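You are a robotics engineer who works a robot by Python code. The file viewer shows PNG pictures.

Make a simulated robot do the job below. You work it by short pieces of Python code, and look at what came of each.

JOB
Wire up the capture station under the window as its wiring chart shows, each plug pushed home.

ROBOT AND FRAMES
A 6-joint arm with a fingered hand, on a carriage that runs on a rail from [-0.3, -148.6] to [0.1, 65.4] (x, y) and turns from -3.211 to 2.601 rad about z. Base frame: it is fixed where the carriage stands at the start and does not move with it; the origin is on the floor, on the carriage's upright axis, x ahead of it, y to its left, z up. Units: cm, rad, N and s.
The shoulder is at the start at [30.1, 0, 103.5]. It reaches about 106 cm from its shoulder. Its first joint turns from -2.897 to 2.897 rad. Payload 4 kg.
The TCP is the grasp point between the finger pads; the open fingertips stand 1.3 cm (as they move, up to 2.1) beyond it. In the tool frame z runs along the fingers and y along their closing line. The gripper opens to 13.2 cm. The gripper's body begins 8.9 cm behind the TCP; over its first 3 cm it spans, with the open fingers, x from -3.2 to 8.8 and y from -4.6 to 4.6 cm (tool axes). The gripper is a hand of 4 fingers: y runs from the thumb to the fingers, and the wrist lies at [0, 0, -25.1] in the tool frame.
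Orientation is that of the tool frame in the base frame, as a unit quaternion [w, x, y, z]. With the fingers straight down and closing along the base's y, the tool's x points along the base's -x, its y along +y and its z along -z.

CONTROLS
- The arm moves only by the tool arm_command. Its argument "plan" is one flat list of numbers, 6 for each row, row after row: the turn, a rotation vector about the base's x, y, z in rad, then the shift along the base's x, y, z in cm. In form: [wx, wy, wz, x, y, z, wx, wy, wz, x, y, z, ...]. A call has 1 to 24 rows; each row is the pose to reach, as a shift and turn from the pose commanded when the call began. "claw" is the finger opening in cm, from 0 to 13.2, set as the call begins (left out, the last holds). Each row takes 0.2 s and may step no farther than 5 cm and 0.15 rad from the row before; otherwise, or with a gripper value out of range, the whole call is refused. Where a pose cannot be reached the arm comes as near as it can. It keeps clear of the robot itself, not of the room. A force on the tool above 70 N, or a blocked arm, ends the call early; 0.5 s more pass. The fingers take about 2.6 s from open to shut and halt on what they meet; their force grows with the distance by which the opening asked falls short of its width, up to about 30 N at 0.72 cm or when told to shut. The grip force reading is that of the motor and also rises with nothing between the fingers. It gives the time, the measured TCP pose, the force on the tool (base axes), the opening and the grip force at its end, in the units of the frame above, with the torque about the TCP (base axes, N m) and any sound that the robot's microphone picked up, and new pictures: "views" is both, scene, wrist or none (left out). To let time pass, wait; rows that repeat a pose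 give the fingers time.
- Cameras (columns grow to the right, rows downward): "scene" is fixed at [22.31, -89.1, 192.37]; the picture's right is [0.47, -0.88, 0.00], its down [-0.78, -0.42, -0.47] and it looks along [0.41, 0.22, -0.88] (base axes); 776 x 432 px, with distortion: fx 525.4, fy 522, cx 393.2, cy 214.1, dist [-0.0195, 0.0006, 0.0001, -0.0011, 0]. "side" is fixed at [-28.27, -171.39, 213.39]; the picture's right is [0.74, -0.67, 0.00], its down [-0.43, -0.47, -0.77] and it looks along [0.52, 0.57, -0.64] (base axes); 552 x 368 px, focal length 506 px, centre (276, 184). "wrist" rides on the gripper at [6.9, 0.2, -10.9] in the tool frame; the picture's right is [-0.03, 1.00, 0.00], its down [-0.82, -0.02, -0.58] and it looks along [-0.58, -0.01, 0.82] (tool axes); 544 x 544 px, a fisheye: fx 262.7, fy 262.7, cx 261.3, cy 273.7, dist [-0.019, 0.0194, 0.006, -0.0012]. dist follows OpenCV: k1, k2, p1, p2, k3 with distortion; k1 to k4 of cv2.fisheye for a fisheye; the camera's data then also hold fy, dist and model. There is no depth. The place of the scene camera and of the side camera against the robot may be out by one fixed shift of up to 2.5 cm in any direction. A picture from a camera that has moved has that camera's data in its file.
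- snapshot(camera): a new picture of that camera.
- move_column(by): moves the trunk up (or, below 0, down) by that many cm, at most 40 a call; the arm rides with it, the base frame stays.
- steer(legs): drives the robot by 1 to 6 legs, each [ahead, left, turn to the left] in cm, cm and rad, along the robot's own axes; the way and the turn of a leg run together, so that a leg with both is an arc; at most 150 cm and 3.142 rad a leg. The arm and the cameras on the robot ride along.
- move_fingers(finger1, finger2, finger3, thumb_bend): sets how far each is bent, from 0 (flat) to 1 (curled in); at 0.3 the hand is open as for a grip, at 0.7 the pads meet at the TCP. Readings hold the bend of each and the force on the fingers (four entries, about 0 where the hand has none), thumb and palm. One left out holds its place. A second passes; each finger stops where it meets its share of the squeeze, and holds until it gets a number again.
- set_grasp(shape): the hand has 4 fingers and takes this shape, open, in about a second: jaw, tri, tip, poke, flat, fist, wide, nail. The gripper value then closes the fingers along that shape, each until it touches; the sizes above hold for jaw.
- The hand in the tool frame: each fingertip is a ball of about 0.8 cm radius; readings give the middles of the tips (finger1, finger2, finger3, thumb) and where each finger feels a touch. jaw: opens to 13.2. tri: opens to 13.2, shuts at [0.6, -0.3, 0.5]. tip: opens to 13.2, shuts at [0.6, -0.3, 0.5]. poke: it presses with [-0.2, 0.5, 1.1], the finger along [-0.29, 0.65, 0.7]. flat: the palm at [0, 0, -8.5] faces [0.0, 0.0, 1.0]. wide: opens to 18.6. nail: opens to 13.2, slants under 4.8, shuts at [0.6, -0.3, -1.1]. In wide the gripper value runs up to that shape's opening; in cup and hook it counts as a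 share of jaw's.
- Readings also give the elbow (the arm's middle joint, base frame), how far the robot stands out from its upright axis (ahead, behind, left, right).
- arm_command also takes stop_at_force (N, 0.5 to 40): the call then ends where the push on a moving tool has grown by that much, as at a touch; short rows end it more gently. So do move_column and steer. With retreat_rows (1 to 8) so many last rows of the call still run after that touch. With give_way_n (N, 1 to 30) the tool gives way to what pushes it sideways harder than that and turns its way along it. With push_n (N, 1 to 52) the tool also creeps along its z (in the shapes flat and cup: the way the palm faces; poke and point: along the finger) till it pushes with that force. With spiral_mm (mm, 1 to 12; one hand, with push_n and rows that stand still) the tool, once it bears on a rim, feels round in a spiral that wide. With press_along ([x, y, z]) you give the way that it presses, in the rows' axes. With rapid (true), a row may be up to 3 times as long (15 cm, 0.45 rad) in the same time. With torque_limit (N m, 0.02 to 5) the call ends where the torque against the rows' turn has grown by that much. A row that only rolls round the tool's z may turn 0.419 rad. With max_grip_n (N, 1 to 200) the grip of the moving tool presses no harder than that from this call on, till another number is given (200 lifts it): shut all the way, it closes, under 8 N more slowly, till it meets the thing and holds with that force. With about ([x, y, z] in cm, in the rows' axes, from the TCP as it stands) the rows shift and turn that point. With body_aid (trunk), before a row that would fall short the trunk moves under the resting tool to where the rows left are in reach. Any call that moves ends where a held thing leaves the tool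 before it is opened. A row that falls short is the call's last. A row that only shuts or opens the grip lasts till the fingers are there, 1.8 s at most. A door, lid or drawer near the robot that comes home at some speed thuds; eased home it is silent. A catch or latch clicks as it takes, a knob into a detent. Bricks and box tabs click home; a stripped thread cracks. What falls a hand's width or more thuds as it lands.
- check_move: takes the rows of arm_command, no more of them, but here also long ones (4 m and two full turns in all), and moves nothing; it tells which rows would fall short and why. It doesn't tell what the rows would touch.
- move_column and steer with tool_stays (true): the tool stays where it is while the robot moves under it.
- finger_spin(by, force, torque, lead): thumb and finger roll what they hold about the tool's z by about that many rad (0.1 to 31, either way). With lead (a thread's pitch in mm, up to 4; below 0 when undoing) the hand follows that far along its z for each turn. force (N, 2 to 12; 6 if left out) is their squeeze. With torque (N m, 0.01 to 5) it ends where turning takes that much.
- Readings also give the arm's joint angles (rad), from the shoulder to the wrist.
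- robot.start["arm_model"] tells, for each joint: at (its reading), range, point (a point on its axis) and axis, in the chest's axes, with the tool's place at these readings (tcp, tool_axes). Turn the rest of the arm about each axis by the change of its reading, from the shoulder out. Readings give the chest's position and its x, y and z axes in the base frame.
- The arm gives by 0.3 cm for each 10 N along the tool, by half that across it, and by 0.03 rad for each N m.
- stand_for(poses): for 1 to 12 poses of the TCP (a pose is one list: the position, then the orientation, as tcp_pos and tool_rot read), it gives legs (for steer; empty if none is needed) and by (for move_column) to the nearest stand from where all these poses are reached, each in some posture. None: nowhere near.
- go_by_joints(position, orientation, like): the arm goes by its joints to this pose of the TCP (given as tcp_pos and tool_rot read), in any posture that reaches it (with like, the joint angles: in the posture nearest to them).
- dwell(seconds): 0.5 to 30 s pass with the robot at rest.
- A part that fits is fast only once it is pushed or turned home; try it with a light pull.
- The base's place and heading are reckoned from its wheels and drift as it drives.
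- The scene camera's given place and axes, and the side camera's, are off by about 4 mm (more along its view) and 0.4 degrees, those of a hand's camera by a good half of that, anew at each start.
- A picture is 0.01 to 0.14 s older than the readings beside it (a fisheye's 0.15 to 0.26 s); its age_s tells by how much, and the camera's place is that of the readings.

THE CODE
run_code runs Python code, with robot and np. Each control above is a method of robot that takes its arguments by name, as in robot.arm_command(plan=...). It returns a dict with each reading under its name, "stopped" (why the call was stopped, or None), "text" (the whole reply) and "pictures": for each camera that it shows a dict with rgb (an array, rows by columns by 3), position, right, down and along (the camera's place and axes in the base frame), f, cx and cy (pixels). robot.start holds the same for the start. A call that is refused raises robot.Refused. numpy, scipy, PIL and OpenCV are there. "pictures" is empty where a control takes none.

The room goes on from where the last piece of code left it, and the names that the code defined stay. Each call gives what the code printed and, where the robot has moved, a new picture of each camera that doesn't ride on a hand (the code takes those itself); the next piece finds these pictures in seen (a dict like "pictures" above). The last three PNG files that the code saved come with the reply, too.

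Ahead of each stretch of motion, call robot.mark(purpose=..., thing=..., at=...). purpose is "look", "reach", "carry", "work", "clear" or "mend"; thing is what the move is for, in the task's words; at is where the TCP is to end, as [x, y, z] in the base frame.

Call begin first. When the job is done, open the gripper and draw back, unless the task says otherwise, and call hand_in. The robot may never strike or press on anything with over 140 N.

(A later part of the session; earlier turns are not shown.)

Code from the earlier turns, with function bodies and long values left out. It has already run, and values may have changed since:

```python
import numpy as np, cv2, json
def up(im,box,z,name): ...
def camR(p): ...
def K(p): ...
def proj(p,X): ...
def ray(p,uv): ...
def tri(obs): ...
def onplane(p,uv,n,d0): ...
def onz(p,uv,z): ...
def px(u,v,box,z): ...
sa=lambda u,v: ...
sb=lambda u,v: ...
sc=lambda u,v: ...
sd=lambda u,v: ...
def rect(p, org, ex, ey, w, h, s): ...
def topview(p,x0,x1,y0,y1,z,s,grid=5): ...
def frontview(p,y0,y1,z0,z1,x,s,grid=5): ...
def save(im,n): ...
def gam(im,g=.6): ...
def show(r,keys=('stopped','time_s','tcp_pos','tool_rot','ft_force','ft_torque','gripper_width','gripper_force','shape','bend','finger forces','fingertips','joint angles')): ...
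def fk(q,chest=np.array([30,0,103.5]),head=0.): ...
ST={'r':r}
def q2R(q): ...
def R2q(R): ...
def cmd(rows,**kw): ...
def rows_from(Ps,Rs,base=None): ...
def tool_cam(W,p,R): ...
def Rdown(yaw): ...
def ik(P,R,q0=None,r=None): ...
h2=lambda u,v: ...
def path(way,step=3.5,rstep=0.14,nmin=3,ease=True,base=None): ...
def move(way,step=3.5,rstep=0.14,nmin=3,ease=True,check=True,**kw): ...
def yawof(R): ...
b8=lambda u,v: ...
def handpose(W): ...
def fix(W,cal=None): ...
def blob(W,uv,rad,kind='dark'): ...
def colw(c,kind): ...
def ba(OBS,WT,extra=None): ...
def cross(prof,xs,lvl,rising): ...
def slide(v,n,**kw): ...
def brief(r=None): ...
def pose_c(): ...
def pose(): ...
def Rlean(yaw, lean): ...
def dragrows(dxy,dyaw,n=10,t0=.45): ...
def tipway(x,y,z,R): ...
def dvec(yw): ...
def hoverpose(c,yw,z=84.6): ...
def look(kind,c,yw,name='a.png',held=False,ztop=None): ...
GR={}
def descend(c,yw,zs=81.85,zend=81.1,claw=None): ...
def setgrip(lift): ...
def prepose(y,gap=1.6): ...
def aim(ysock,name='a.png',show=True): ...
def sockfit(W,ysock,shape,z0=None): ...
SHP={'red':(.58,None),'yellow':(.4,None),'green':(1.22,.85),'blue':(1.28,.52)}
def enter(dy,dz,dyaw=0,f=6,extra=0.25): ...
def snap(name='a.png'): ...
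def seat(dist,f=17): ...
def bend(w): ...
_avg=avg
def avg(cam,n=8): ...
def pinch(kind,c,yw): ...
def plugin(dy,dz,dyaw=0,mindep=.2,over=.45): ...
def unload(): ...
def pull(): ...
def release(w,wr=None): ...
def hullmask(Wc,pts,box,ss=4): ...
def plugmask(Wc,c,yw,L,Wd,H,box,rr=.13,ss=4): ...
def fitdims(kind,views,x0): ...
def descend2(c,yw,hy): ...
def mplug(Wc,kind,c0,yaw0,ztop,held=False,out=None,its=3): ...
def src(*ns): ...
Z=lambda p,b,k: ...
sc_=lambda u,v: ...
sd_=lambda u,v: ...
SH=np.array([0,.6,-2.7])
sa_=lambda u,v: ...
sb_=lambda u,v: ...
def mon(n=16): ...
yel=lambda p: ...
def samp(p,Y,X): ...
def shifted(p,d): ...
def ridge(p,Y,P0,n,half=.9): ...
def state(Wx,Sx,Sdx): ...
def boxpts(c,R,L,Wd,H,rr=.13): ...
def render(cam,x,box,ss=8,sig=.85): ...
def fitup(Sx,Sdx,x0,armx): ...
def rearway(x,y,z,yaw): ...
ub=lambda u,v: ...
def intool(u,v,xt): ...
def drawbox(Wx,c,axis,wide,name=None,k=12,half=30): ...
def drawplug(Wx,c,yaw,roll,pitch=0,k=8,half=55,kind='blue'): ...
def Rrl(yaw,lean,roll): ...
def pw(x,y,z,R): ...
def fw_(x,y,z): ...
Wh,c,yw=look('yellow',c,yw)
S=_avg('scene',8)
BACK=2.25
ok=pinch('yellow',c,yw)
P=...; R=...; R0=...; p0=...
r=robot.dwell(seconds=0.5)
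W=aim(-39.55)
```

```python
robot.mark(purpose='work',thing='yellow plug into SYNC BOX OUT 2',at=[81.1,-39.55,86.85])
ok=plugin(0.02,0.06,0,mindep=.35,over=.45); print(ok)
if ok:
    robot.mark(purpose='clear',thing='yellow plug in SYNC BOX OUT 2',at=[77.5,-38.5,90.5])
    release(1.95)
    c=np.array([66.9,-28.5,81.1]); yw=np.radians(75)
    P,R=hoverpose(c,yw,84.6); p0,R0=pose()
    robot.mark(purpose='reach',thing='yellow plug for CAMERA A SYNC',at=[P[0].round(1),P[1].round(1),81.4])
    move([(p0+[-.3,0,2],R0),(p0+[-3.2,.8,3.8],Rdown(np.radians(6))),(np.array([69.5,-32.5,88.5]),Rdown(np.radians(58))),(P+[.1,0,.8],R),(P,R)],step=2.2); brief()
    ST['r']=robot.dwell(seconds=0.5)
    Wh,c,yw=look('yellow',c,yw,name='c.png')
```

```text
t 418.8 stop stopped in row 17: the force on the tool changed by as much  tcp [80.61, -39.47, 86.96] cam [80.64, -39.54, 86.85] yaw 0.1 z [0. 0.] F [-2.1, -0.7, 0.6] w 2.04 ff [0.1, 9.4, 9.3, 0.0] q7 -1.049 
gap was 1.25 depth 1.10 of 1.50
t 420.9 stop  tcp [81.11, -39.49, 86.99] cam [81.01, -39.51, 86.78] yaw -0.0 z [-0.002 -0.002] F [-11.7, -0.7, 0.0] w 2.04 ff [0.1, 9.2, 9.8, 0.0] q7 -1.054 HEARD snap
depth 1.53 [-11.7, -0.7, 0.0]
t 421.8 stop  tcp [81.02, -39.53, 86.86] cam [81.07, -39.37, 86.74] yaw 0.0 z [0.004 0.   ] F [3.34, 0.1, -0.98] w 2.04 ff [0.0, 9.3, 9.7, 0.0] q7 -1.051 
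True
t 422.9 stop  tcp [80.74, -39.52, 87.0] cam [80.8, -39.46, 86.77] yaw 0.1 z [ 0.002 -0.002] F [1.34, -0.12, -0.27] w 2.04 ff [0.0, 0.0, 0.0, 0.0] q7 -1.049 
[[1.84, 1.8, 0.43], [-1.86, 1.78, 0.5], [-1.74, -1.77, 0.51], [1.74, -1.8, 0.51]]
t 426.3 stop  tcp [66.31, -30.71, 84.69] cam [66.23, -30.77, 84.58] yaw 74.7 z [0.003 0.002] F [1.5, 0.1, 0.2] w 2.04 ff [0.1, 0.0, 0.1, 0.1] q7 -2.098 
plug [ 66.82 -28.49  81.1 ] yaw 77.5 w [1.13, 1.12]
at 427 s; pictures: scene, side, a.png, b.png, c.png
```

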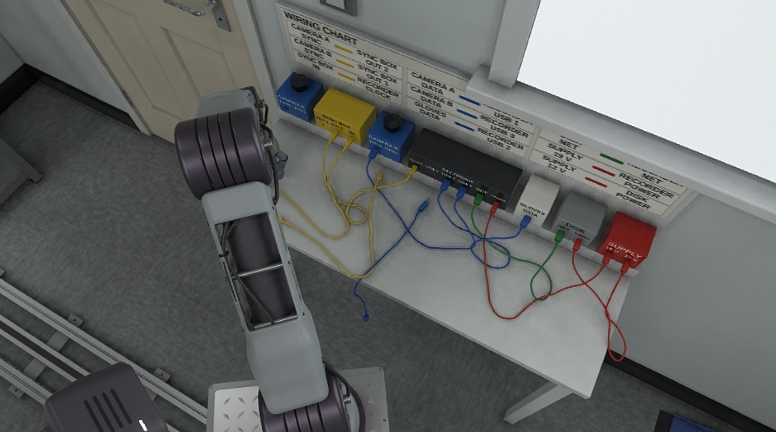

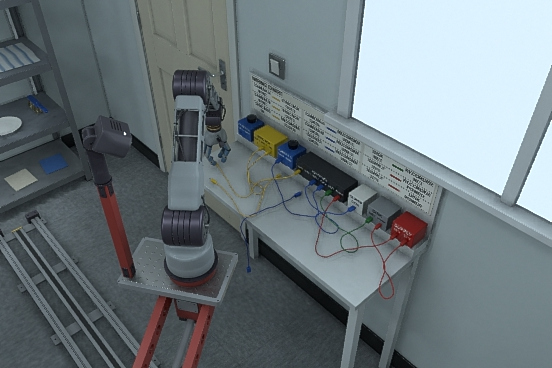

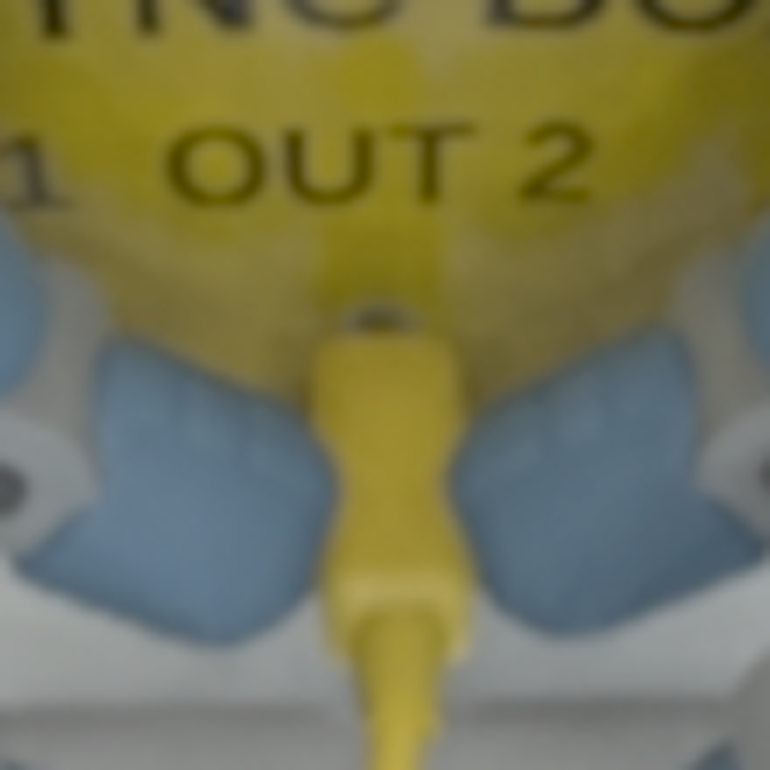

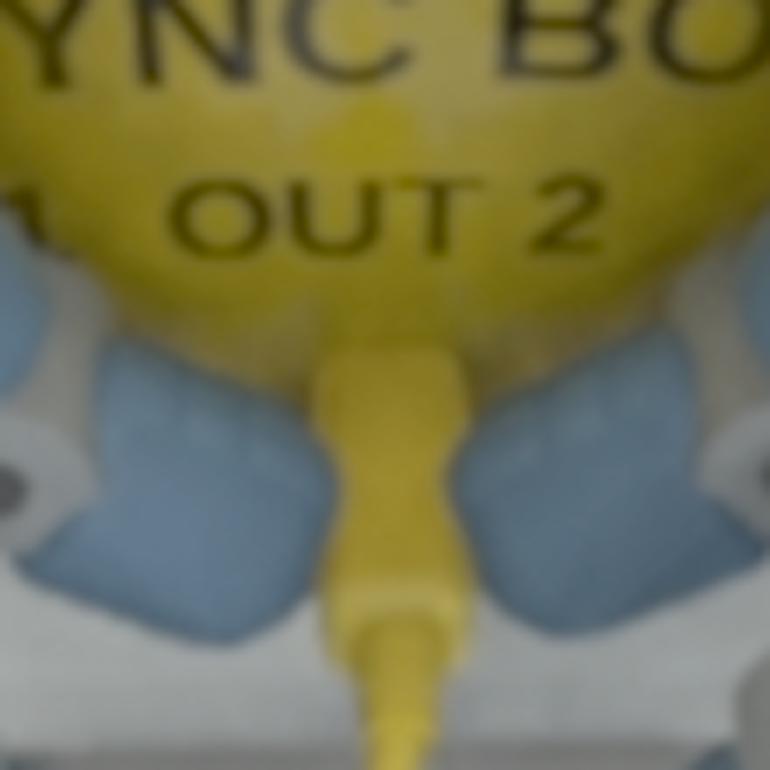

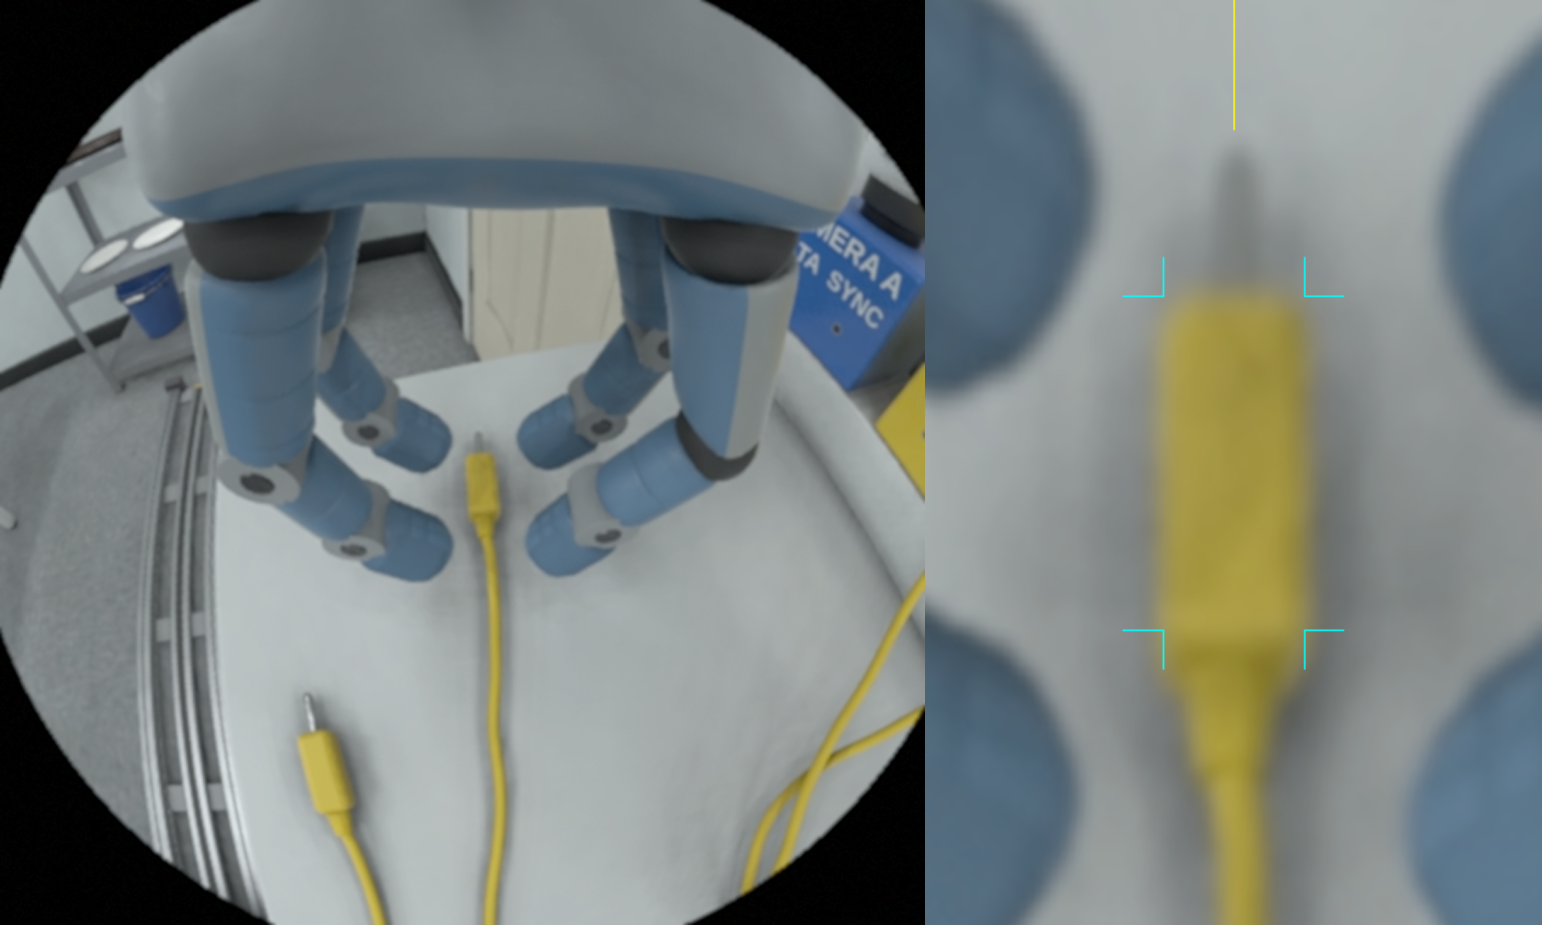

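```python
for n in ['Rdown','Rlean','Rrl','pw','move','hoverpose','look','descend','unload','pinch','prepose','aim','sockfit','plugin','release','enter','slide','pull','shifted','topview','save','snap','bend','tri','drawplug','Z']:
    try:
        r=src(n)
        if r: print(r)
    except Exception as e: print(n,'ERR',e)
print(c,yw,BACK,pose())
```

```text
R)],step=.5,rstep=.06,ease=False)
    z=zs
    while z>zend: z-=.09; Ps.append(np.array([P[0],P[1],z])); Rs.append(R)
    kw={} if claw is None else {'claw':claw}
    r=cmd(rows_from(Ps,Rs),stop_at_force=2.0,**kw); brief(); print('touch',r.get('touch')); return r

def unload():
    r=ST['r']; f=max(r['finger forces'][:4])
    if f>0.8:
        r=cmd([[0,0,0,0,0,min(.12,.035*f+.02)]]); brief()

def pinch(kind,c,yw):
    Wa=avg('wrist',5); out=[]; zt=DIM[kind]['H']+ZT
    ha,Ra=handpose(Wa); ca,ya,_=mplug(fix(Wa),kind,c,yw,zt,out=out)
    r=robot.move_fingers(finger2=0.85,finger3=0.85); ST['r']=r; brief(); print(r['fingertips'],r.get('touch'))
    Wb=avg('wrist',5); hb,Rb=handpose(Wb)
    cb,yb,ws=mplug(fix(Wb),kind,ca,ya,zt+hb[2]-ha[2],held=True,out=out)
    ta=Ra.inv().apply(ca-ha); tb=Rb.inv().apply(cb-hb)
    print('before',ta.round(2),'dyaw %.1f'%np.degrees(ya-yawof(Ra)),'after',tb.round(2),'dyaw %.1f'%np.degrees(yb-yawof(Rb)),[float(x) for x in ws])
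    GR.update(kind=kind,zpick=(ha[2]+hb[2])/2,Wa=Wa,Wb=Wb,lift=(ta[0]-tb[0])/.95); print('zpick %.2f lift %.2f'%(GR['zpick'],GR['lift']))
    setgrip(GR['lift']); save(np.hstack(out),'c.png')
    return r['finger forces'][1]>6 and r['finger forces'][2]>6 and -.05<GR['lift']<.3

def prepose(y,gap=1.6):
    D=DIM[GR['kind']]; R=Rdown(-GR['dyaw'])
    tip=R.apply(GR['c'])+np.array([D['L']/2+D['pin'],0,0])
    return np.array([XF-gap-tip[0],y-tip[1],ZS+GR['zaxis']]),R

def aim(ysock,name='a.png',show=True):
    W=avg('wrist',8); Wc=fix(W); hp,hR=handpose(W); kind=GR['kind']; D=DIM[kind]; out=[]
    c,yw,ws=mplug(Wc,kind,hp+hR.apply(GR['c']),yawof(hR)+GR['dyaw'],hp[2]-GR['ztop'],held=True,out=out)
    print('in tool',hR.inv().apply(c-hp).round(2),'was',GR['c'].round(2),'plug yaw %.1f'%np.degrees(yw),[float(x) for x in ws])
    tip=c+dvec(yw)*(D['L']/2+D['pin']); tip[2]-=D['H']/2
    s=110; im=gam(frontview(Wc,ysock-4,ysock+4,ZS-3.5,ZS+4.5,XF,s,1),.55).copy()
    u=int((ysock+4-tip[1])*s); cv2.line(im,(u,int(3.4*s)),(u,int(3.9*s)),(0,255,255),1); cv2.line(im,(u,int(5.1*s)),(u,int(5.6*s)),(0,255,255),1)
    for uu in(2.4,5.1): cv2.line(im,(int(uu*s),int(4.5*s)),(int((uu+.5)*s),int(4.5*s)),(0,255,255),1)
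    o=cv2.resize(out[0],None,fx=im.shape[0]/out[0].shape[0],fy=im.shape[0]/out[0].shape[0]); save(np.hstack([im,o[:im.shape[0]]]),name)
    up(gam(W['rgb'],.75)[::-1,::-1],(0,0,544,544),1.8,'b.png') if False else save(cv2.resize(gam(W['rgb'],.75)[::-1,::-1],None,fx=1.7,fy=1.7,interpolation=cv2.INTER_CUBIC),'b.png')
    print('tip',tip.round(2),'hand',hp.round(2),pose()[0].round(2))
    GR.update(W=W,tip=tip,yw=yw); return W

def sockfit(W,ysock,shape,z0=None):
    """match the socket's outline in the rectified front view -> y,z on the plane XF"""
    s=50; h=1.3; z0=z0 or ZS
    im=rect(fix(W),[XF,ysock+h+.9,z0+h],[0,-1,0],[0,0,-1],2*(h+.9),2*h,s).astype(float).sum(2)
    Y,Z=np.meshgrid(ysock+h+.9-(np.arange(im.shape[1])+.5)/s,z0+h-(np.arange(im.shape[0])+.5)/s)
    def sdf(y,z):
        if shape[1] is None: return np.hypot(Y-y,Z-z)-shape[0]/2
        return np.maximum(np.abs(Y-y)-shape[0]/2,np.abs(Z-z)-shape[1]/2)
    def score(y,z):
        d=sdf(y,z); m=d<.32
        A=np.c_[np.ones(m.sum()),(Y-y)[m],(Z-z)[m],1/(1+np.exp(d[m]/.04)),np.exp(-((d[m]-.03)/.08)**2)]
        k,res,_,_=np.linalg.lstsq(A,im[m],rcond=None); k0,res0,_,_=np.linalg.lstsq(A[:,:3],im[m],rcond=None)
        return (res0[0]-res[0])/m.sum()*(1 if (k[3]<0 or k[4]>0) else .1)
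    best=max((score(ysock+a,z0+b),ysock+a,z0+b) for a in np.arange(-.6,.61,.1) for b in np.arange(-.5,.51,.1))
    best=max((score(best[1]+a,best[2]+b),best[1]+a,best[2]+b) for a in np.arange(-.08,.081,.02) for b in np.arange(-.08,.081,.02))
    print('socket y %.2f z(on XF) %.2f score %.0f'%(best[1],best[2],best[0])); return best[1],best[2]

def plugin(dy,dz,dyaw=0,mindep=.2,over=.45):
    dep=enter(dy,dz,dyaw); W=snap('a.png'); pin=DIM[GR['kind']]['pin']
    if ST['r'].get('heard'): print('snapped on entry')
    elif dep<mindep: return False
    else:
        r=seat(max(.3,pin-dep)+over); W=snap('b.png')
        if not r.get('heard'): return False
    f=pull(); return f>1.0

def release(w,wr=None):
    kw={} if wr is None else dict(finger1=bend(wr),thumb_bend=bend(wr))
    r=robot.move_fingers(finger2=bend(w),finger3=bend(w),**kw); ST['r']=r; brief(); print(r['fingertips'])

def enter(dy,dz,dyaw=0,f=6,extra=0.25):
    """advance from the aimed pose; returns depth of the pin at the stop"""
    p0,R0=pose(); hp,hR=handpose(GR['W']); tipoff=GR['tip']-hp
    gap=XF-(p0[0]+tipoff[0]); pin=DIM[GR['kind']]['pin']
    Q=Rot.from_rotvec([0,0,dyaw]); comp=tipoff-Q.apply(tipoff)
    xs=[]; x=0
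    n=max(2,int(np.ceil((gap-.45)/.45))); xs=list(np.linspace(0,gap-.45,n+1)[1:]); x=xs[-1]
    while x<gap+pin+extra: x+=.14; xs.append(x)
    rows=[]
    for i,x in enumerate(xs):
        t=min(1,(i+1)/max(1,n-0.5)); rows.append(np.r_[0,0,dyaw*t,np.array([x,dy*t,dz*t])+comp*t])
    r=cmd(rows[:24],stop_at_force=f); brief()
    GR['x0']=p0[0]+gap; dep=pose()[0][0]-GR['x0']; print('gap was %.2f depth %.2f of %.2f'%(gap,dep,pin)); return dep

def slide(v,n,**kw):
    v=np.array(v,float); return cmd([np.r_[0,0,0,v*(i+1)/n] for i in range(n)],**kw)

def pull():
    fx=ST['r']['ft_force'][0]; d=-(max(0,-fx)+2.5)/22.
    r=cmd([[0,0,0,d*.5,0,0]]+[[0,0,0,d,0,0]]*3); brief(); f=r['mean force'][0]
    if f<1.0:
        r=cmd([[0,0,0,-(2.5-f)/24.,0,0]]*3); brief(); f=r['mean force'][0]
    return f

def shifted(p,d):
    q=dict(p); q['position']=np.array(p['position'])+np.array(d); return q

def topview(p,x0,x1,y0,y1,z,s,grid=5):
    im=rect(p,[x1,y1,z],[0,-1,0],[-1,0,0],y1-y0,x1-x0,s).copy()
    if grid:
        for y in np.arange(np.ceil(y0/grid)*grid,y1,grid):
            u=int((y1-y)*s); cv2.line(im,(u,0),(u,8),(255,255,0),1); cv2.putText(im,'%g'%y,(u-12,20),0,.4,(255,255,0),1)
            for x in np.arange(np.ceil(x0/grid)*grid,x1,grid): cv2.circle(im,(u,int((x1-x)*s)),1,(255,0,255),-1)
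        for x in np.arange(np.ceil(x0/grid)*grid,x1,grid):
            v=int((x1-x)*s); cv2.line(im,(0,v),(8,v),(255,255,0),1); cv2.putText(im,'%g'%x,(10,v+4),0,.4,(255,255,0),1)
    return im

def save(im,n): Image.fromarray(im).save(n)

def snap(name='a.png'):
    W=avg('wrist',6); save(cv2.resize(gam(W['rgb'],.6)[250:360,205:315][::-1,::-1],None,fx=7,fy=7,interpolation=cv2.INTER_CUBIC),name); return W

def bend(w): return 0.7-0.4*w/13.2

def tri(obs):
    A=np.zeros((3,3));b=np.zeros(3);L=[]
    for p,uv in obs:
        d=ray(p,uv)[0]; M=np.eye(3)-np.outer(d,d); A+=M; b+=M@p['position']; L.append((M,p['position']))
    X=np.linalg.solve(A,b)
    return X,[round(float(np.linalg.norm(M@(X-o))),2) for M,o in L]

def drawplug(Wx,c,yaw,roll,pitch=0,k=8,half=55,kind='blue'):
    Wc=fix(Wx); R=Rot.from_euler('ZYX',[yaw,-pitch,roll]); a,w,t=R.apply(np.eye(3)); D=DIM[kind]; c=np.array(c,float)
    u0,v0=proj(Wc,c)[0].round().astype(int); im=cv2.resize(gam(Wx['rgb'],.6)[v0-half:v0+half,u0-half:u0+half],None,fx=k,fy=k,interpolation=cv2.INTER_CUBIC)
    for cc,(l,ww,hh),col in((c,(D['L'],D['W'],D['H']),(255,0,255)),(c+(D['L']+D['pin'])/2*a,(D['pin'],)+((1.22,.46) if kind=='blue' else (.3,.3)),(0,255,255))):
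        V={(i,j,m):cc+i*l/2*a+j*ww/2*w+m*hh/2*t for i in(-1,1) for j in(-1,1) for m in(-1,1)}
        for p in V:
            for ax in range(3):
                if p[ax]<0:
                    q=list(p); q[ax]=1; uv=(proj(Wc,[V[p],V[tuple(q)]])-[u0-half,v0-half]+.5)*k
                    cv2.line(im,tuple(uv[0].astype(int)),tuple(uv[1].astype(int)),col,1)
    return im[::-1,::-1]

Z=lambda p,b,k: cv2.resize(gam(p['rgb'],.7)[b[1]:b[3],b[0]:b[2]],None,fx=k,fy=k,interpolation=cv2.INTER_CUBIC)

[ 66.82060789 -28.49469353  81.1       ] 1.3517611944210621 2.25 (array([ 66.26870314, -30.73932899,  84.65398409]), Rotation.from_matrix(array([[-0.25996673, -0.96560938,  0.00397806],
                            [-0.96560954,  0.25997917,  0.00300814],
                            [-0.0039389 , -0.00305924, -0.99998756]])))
at 427 s; pictures: none, as the robot has not moved
```

```python
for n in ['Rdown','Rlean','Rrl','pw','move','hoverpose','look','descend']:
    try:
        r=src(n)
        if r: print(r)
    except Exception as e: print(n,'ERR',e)
S=_avg('scene',6); D_=_avg('side',6)
save(gam(topview(shifted(S,SH),50,90,-95,-18,80.3,16),.7),'a.png')
save(cv2.resize(gam(D_['rgb'],.7),None,fx=2,fy=2,interpolation=cv2.INTER_CUBIC),'b.png')
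W=avg('wrist',5); save(cv2.resize(gam(W['rgb'],.7)[::-1,::-1],None,fx=1.7,fy=1.7,interpolation=cv2.INTER_CUBIC),'c.png')
```

```text
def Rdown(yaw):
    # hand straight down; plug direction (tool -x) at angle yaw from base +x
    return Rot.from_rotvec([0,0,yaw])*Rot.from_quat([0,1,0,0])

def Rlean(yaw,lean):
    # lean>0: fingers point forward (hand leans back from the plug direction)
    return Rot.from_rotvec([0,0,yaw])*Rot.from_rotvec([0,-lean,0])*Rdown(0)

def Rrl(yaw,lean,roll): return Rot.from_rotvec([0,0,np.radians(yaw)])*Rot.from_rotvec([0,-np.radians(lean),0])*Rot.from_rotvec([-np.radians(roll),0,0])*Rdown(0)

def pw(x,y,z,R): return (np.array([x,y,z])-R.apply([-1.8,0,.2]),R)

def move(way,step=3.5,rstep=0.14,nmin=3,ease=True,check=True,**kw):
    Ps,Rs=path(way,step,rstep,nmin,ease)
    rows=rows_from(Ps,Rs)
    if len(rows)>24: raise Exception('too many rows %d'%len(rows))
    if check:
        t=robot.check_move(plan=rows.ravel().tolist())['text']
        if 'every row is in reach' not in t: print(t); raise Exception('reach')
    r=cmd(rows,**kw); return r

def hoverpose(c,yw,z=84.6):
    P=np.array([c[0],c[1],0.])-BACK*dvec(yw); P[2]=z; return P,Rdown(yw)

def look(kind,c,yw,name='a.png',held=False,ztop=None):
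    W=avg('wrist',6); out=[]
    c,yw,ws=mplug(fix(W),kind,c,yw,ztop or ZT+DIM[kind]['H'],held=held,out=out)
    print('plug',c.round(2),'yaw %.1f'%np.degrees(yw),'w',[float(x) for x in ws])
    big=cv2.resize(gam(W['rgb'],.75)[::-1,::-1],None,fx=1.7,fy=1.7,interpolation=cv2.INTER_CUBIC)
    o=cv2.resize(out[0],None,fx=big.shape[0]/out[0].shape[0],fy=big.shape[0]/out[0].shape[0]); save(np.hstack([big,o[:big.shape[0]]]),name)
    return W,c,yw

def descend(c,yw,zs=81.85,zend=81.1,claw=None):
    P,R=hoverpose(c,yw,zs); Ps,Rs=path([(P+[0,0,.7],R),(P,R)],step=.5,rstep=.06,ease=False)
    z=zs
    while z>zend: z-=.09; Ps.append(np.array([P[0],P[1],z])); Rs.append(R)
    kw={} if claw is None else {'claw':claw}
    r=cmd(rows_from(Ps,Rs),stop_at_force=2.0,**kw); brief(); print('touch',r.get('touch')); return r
at 427 s; pictures: a.png, b.png, c.png
```

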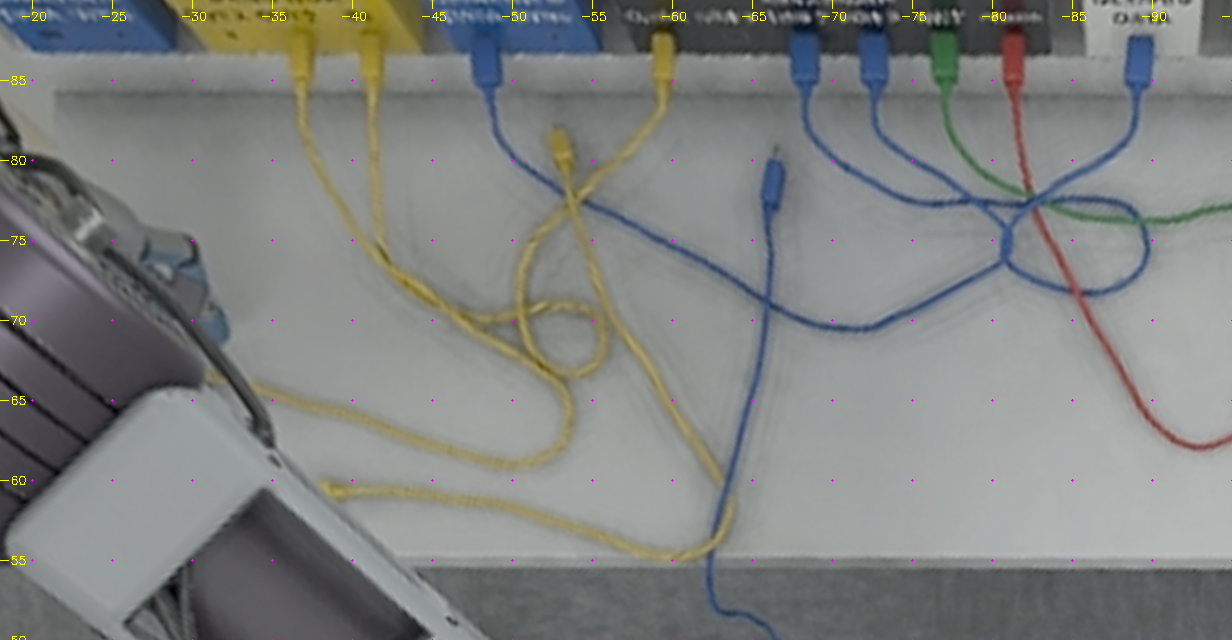

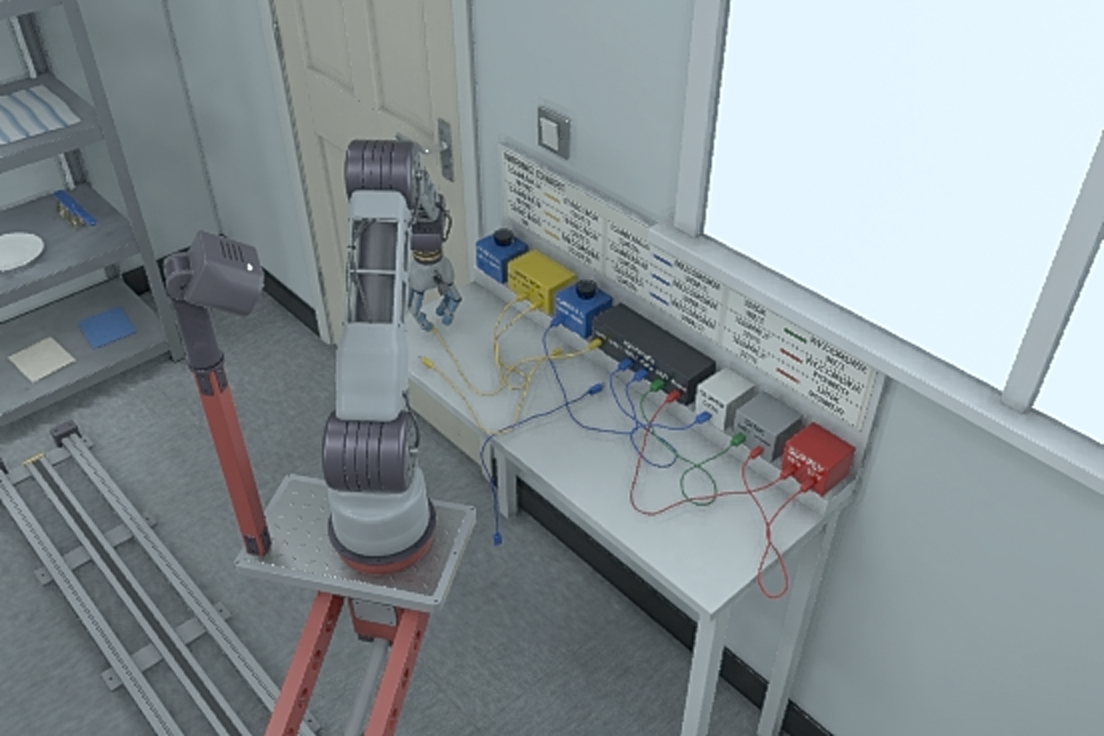

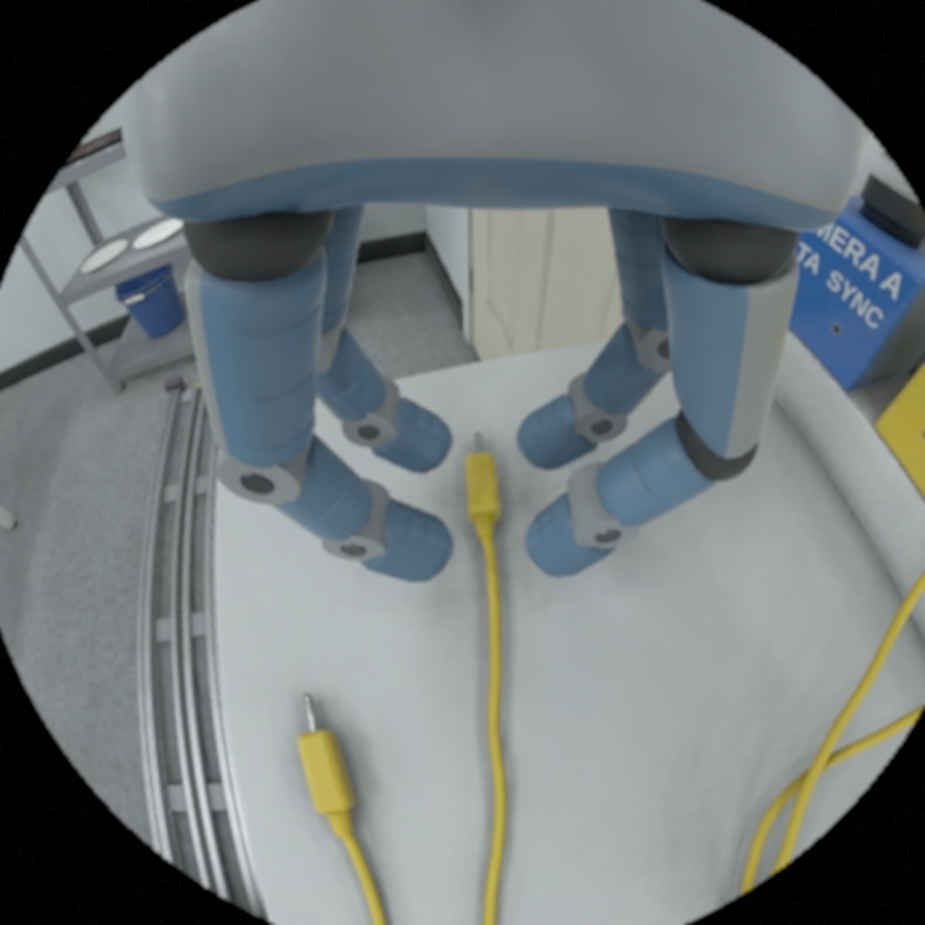

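```python
P,R=hoverpose(c,yw,81.3)
robot.mark(purpose='reach',thing='yellow plug of the SYNC BOX OUT 2 cable',at=[float(v) for v in P])
descend(c,yw); unload(); ok=pinch('yellow',c,yw); print(ok)
```

```text
t 429.8 stop stopped in row 13: the force on the tool changed by as much  tcp [66.36, -30.7, 81.38] cam [66.35, -30.66, 81.4] yaw 77.5 z [-0.001  0.002] F [-0.6, -0.8, 0.2] w 2.04 ff [0.1, 0.0, 0.1, 0.1] q7 -2.15 
touch None
t 430.7 stop  tcp [66.37, -30.69, 81.37] cam [66.35, -30.65, 81.39] yaw 77.5 z [-0.001  0.002] F [-0.14, 0.06, 0.24] w 2.03 ff [0.0, 9.2, 9.2, 0.0] q7 -2.149 
[[1.84, 1.8, 0.43], [-1.89, 1.06, 0.31], [-1.82, -1.09, 0.39], [1.74, -1.8, 0.51]] [None, [-1.87, 0.61, 0.35], [-1.82, -0.55, 0.29], None]
before [-2.23 -0.03  0.29] dyaw -1.0 after [-2.37 -0.01  0.28] dyaw -0.7 [1.1, 1.1]
zpick 81.38 lift 0.15
grip [-2.23 -0.    0.13] zaxis 0.69 dyaw -0.7
True
at 431 s; pictures: scene, side, c.png
```

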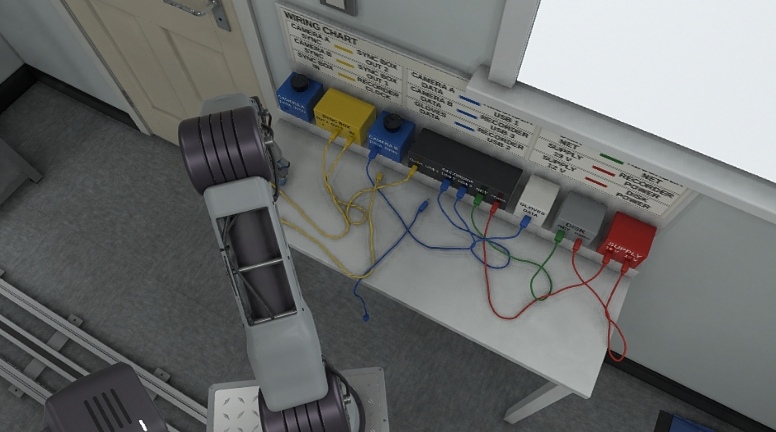

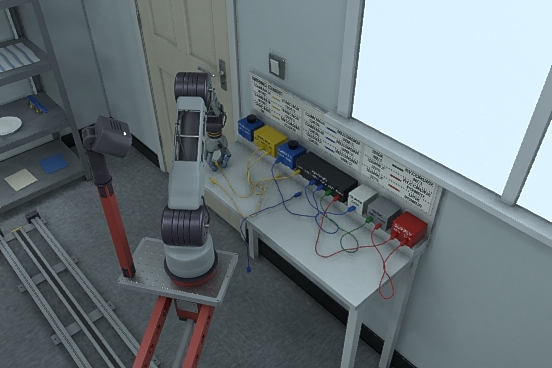

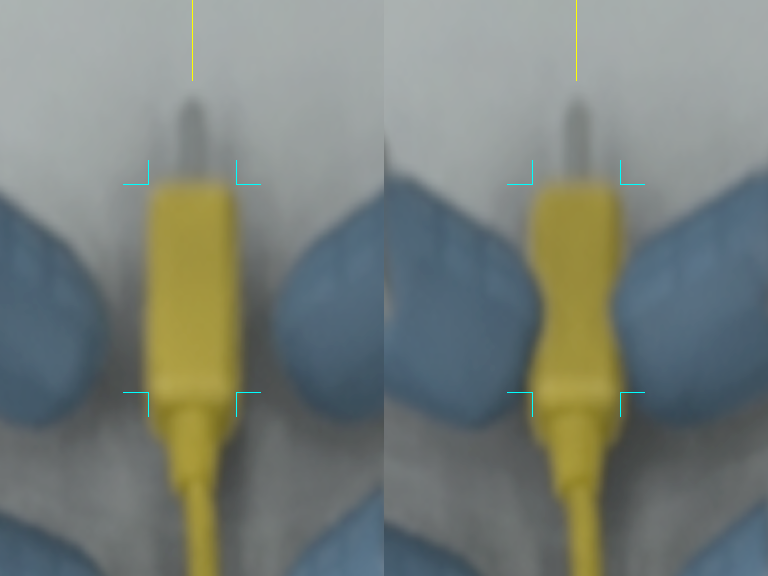

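```python
P,R=prepose(-28.7,1.5); p0,R0=pose(); print(P)
robot.mark(purpose='carry',thing='yellow plug to CAMERA A SYNC',at=[float(v) for v in P])
way=[(p0+[0.2,0,2.0],R0),(np.array([69.5,-30.3,86.3]),Rdown(np.radians(52))),(np.array([74.0,-29.2,87.0]),Rdown(np.radians(16))),(P+[-1.0,0,0],R),(P,R)]
move(way,step=2.2,rstep=.12); brief()
ST['r']=robot.dwell(seconds=0.5)
W=aim(-28.7); ys,zs=sockfit(W,-28.7,(.4,None))
```

```text
[ 78.12495841 -28.72421504  86.82616887]
t 434.2 stop  tcp [78.21, -28.65, 87.03] cam [78.31, -28.71, 86.95] yaw 0.7 z [-0.     0.002] F [-0.2, 0.8, 0.6] w 2.03 ff [0.0, 9.0, 9.2, 0.0] q7 -0.908 
in tool [-2.24 -0.03  0.14] was [-2.23 -0.    0.13] plug yaw 0.5 [1.07, 1.09]
tip [ 83.31 -28.66  86.32] hand [ 78.27 -28.68  87.01] [ 78.27 -28.68  87.01]
socket y -28.64 z(on XF) 86.38 score 690
at 435 s; pictures: scene, side, a.png, b.png
```

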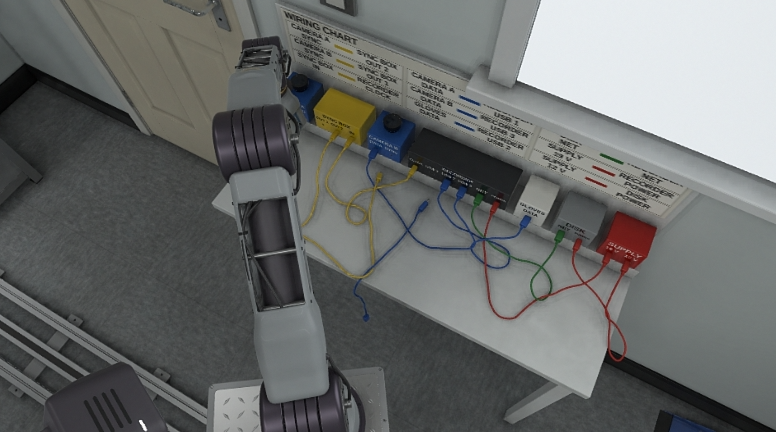

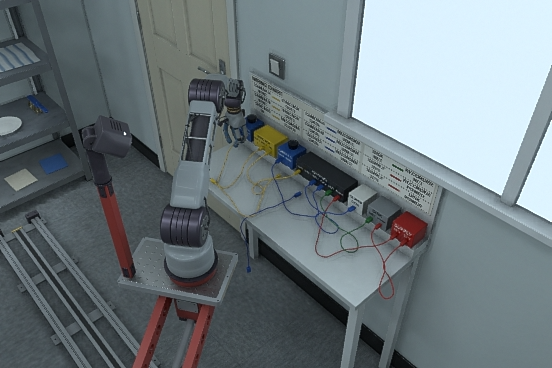

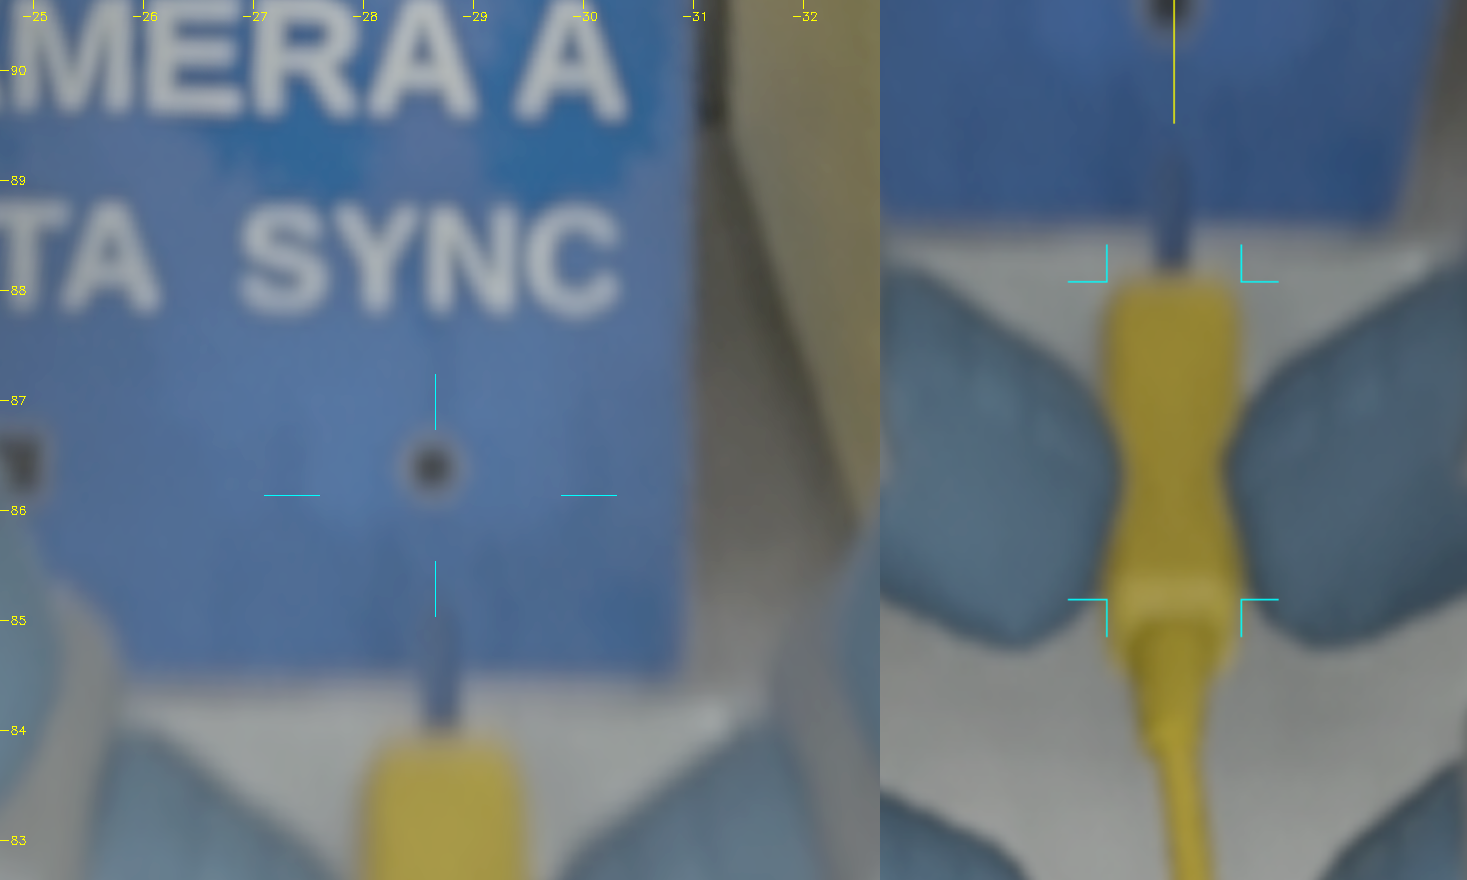

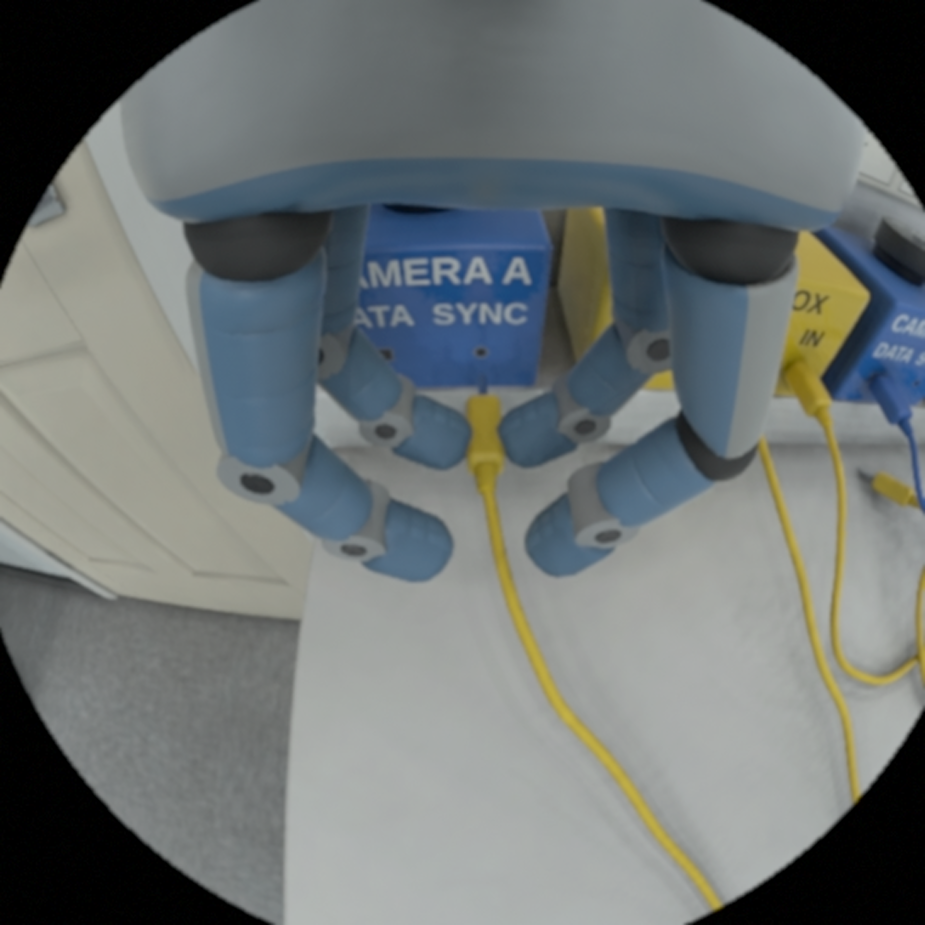

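```python
p0,_=pose()
robot.mark(purpose='work',thing='yellow plug into CAMERA A SYNC',at=[float(p0[0]+2.7),float(p0[1]),float(p0[2]-.1)])
ok=plugin(ys-GR['tip'][1],(zs-GR['tip'][2])-.17,0,mindep=.35,over=.45); print(ok)
```

```text
t 438.6 stop stopped in row 16: the force on the tool changed by as much  tcp [80.57, -28.54, 86.87] cam [80.67, -28.64, 86.71] yaw 0.7 z [-0.     0.002] F [-3.3, -0.6, 0.3] w 2.03 ff [0.0, 9.5, 9.6, 0.0] q7 -0.929 
gap was 1.34 depth 1.01 of 1.50
t 440.9 stop  tcp [81.16, -28.71, 86.8] cam [81.21, -28.56, 86.71] yaw 0.7 z [-0.002 -0.   ] F [-10.6, -0.1, 2.5] w 2.03 ff [0.1, 9.7, 10.4, 0.0] q7 -0.934 HEARD snap
depth 1.57 [-10.6, -0.1, 2.5]
t 441.8 stop  tcp [81.15, -28.63, 86.86] cam [81.06, -28.71, 86.8] yaw 0.7 z [0.004 0.004] F [2.21, 1.61, 0.1] w 2.03 ff [0.0, 10.7, 9.4, 0.0] q7 -0.934 
True
at 442 s; pictures: scene, side, a.png, b.png
```

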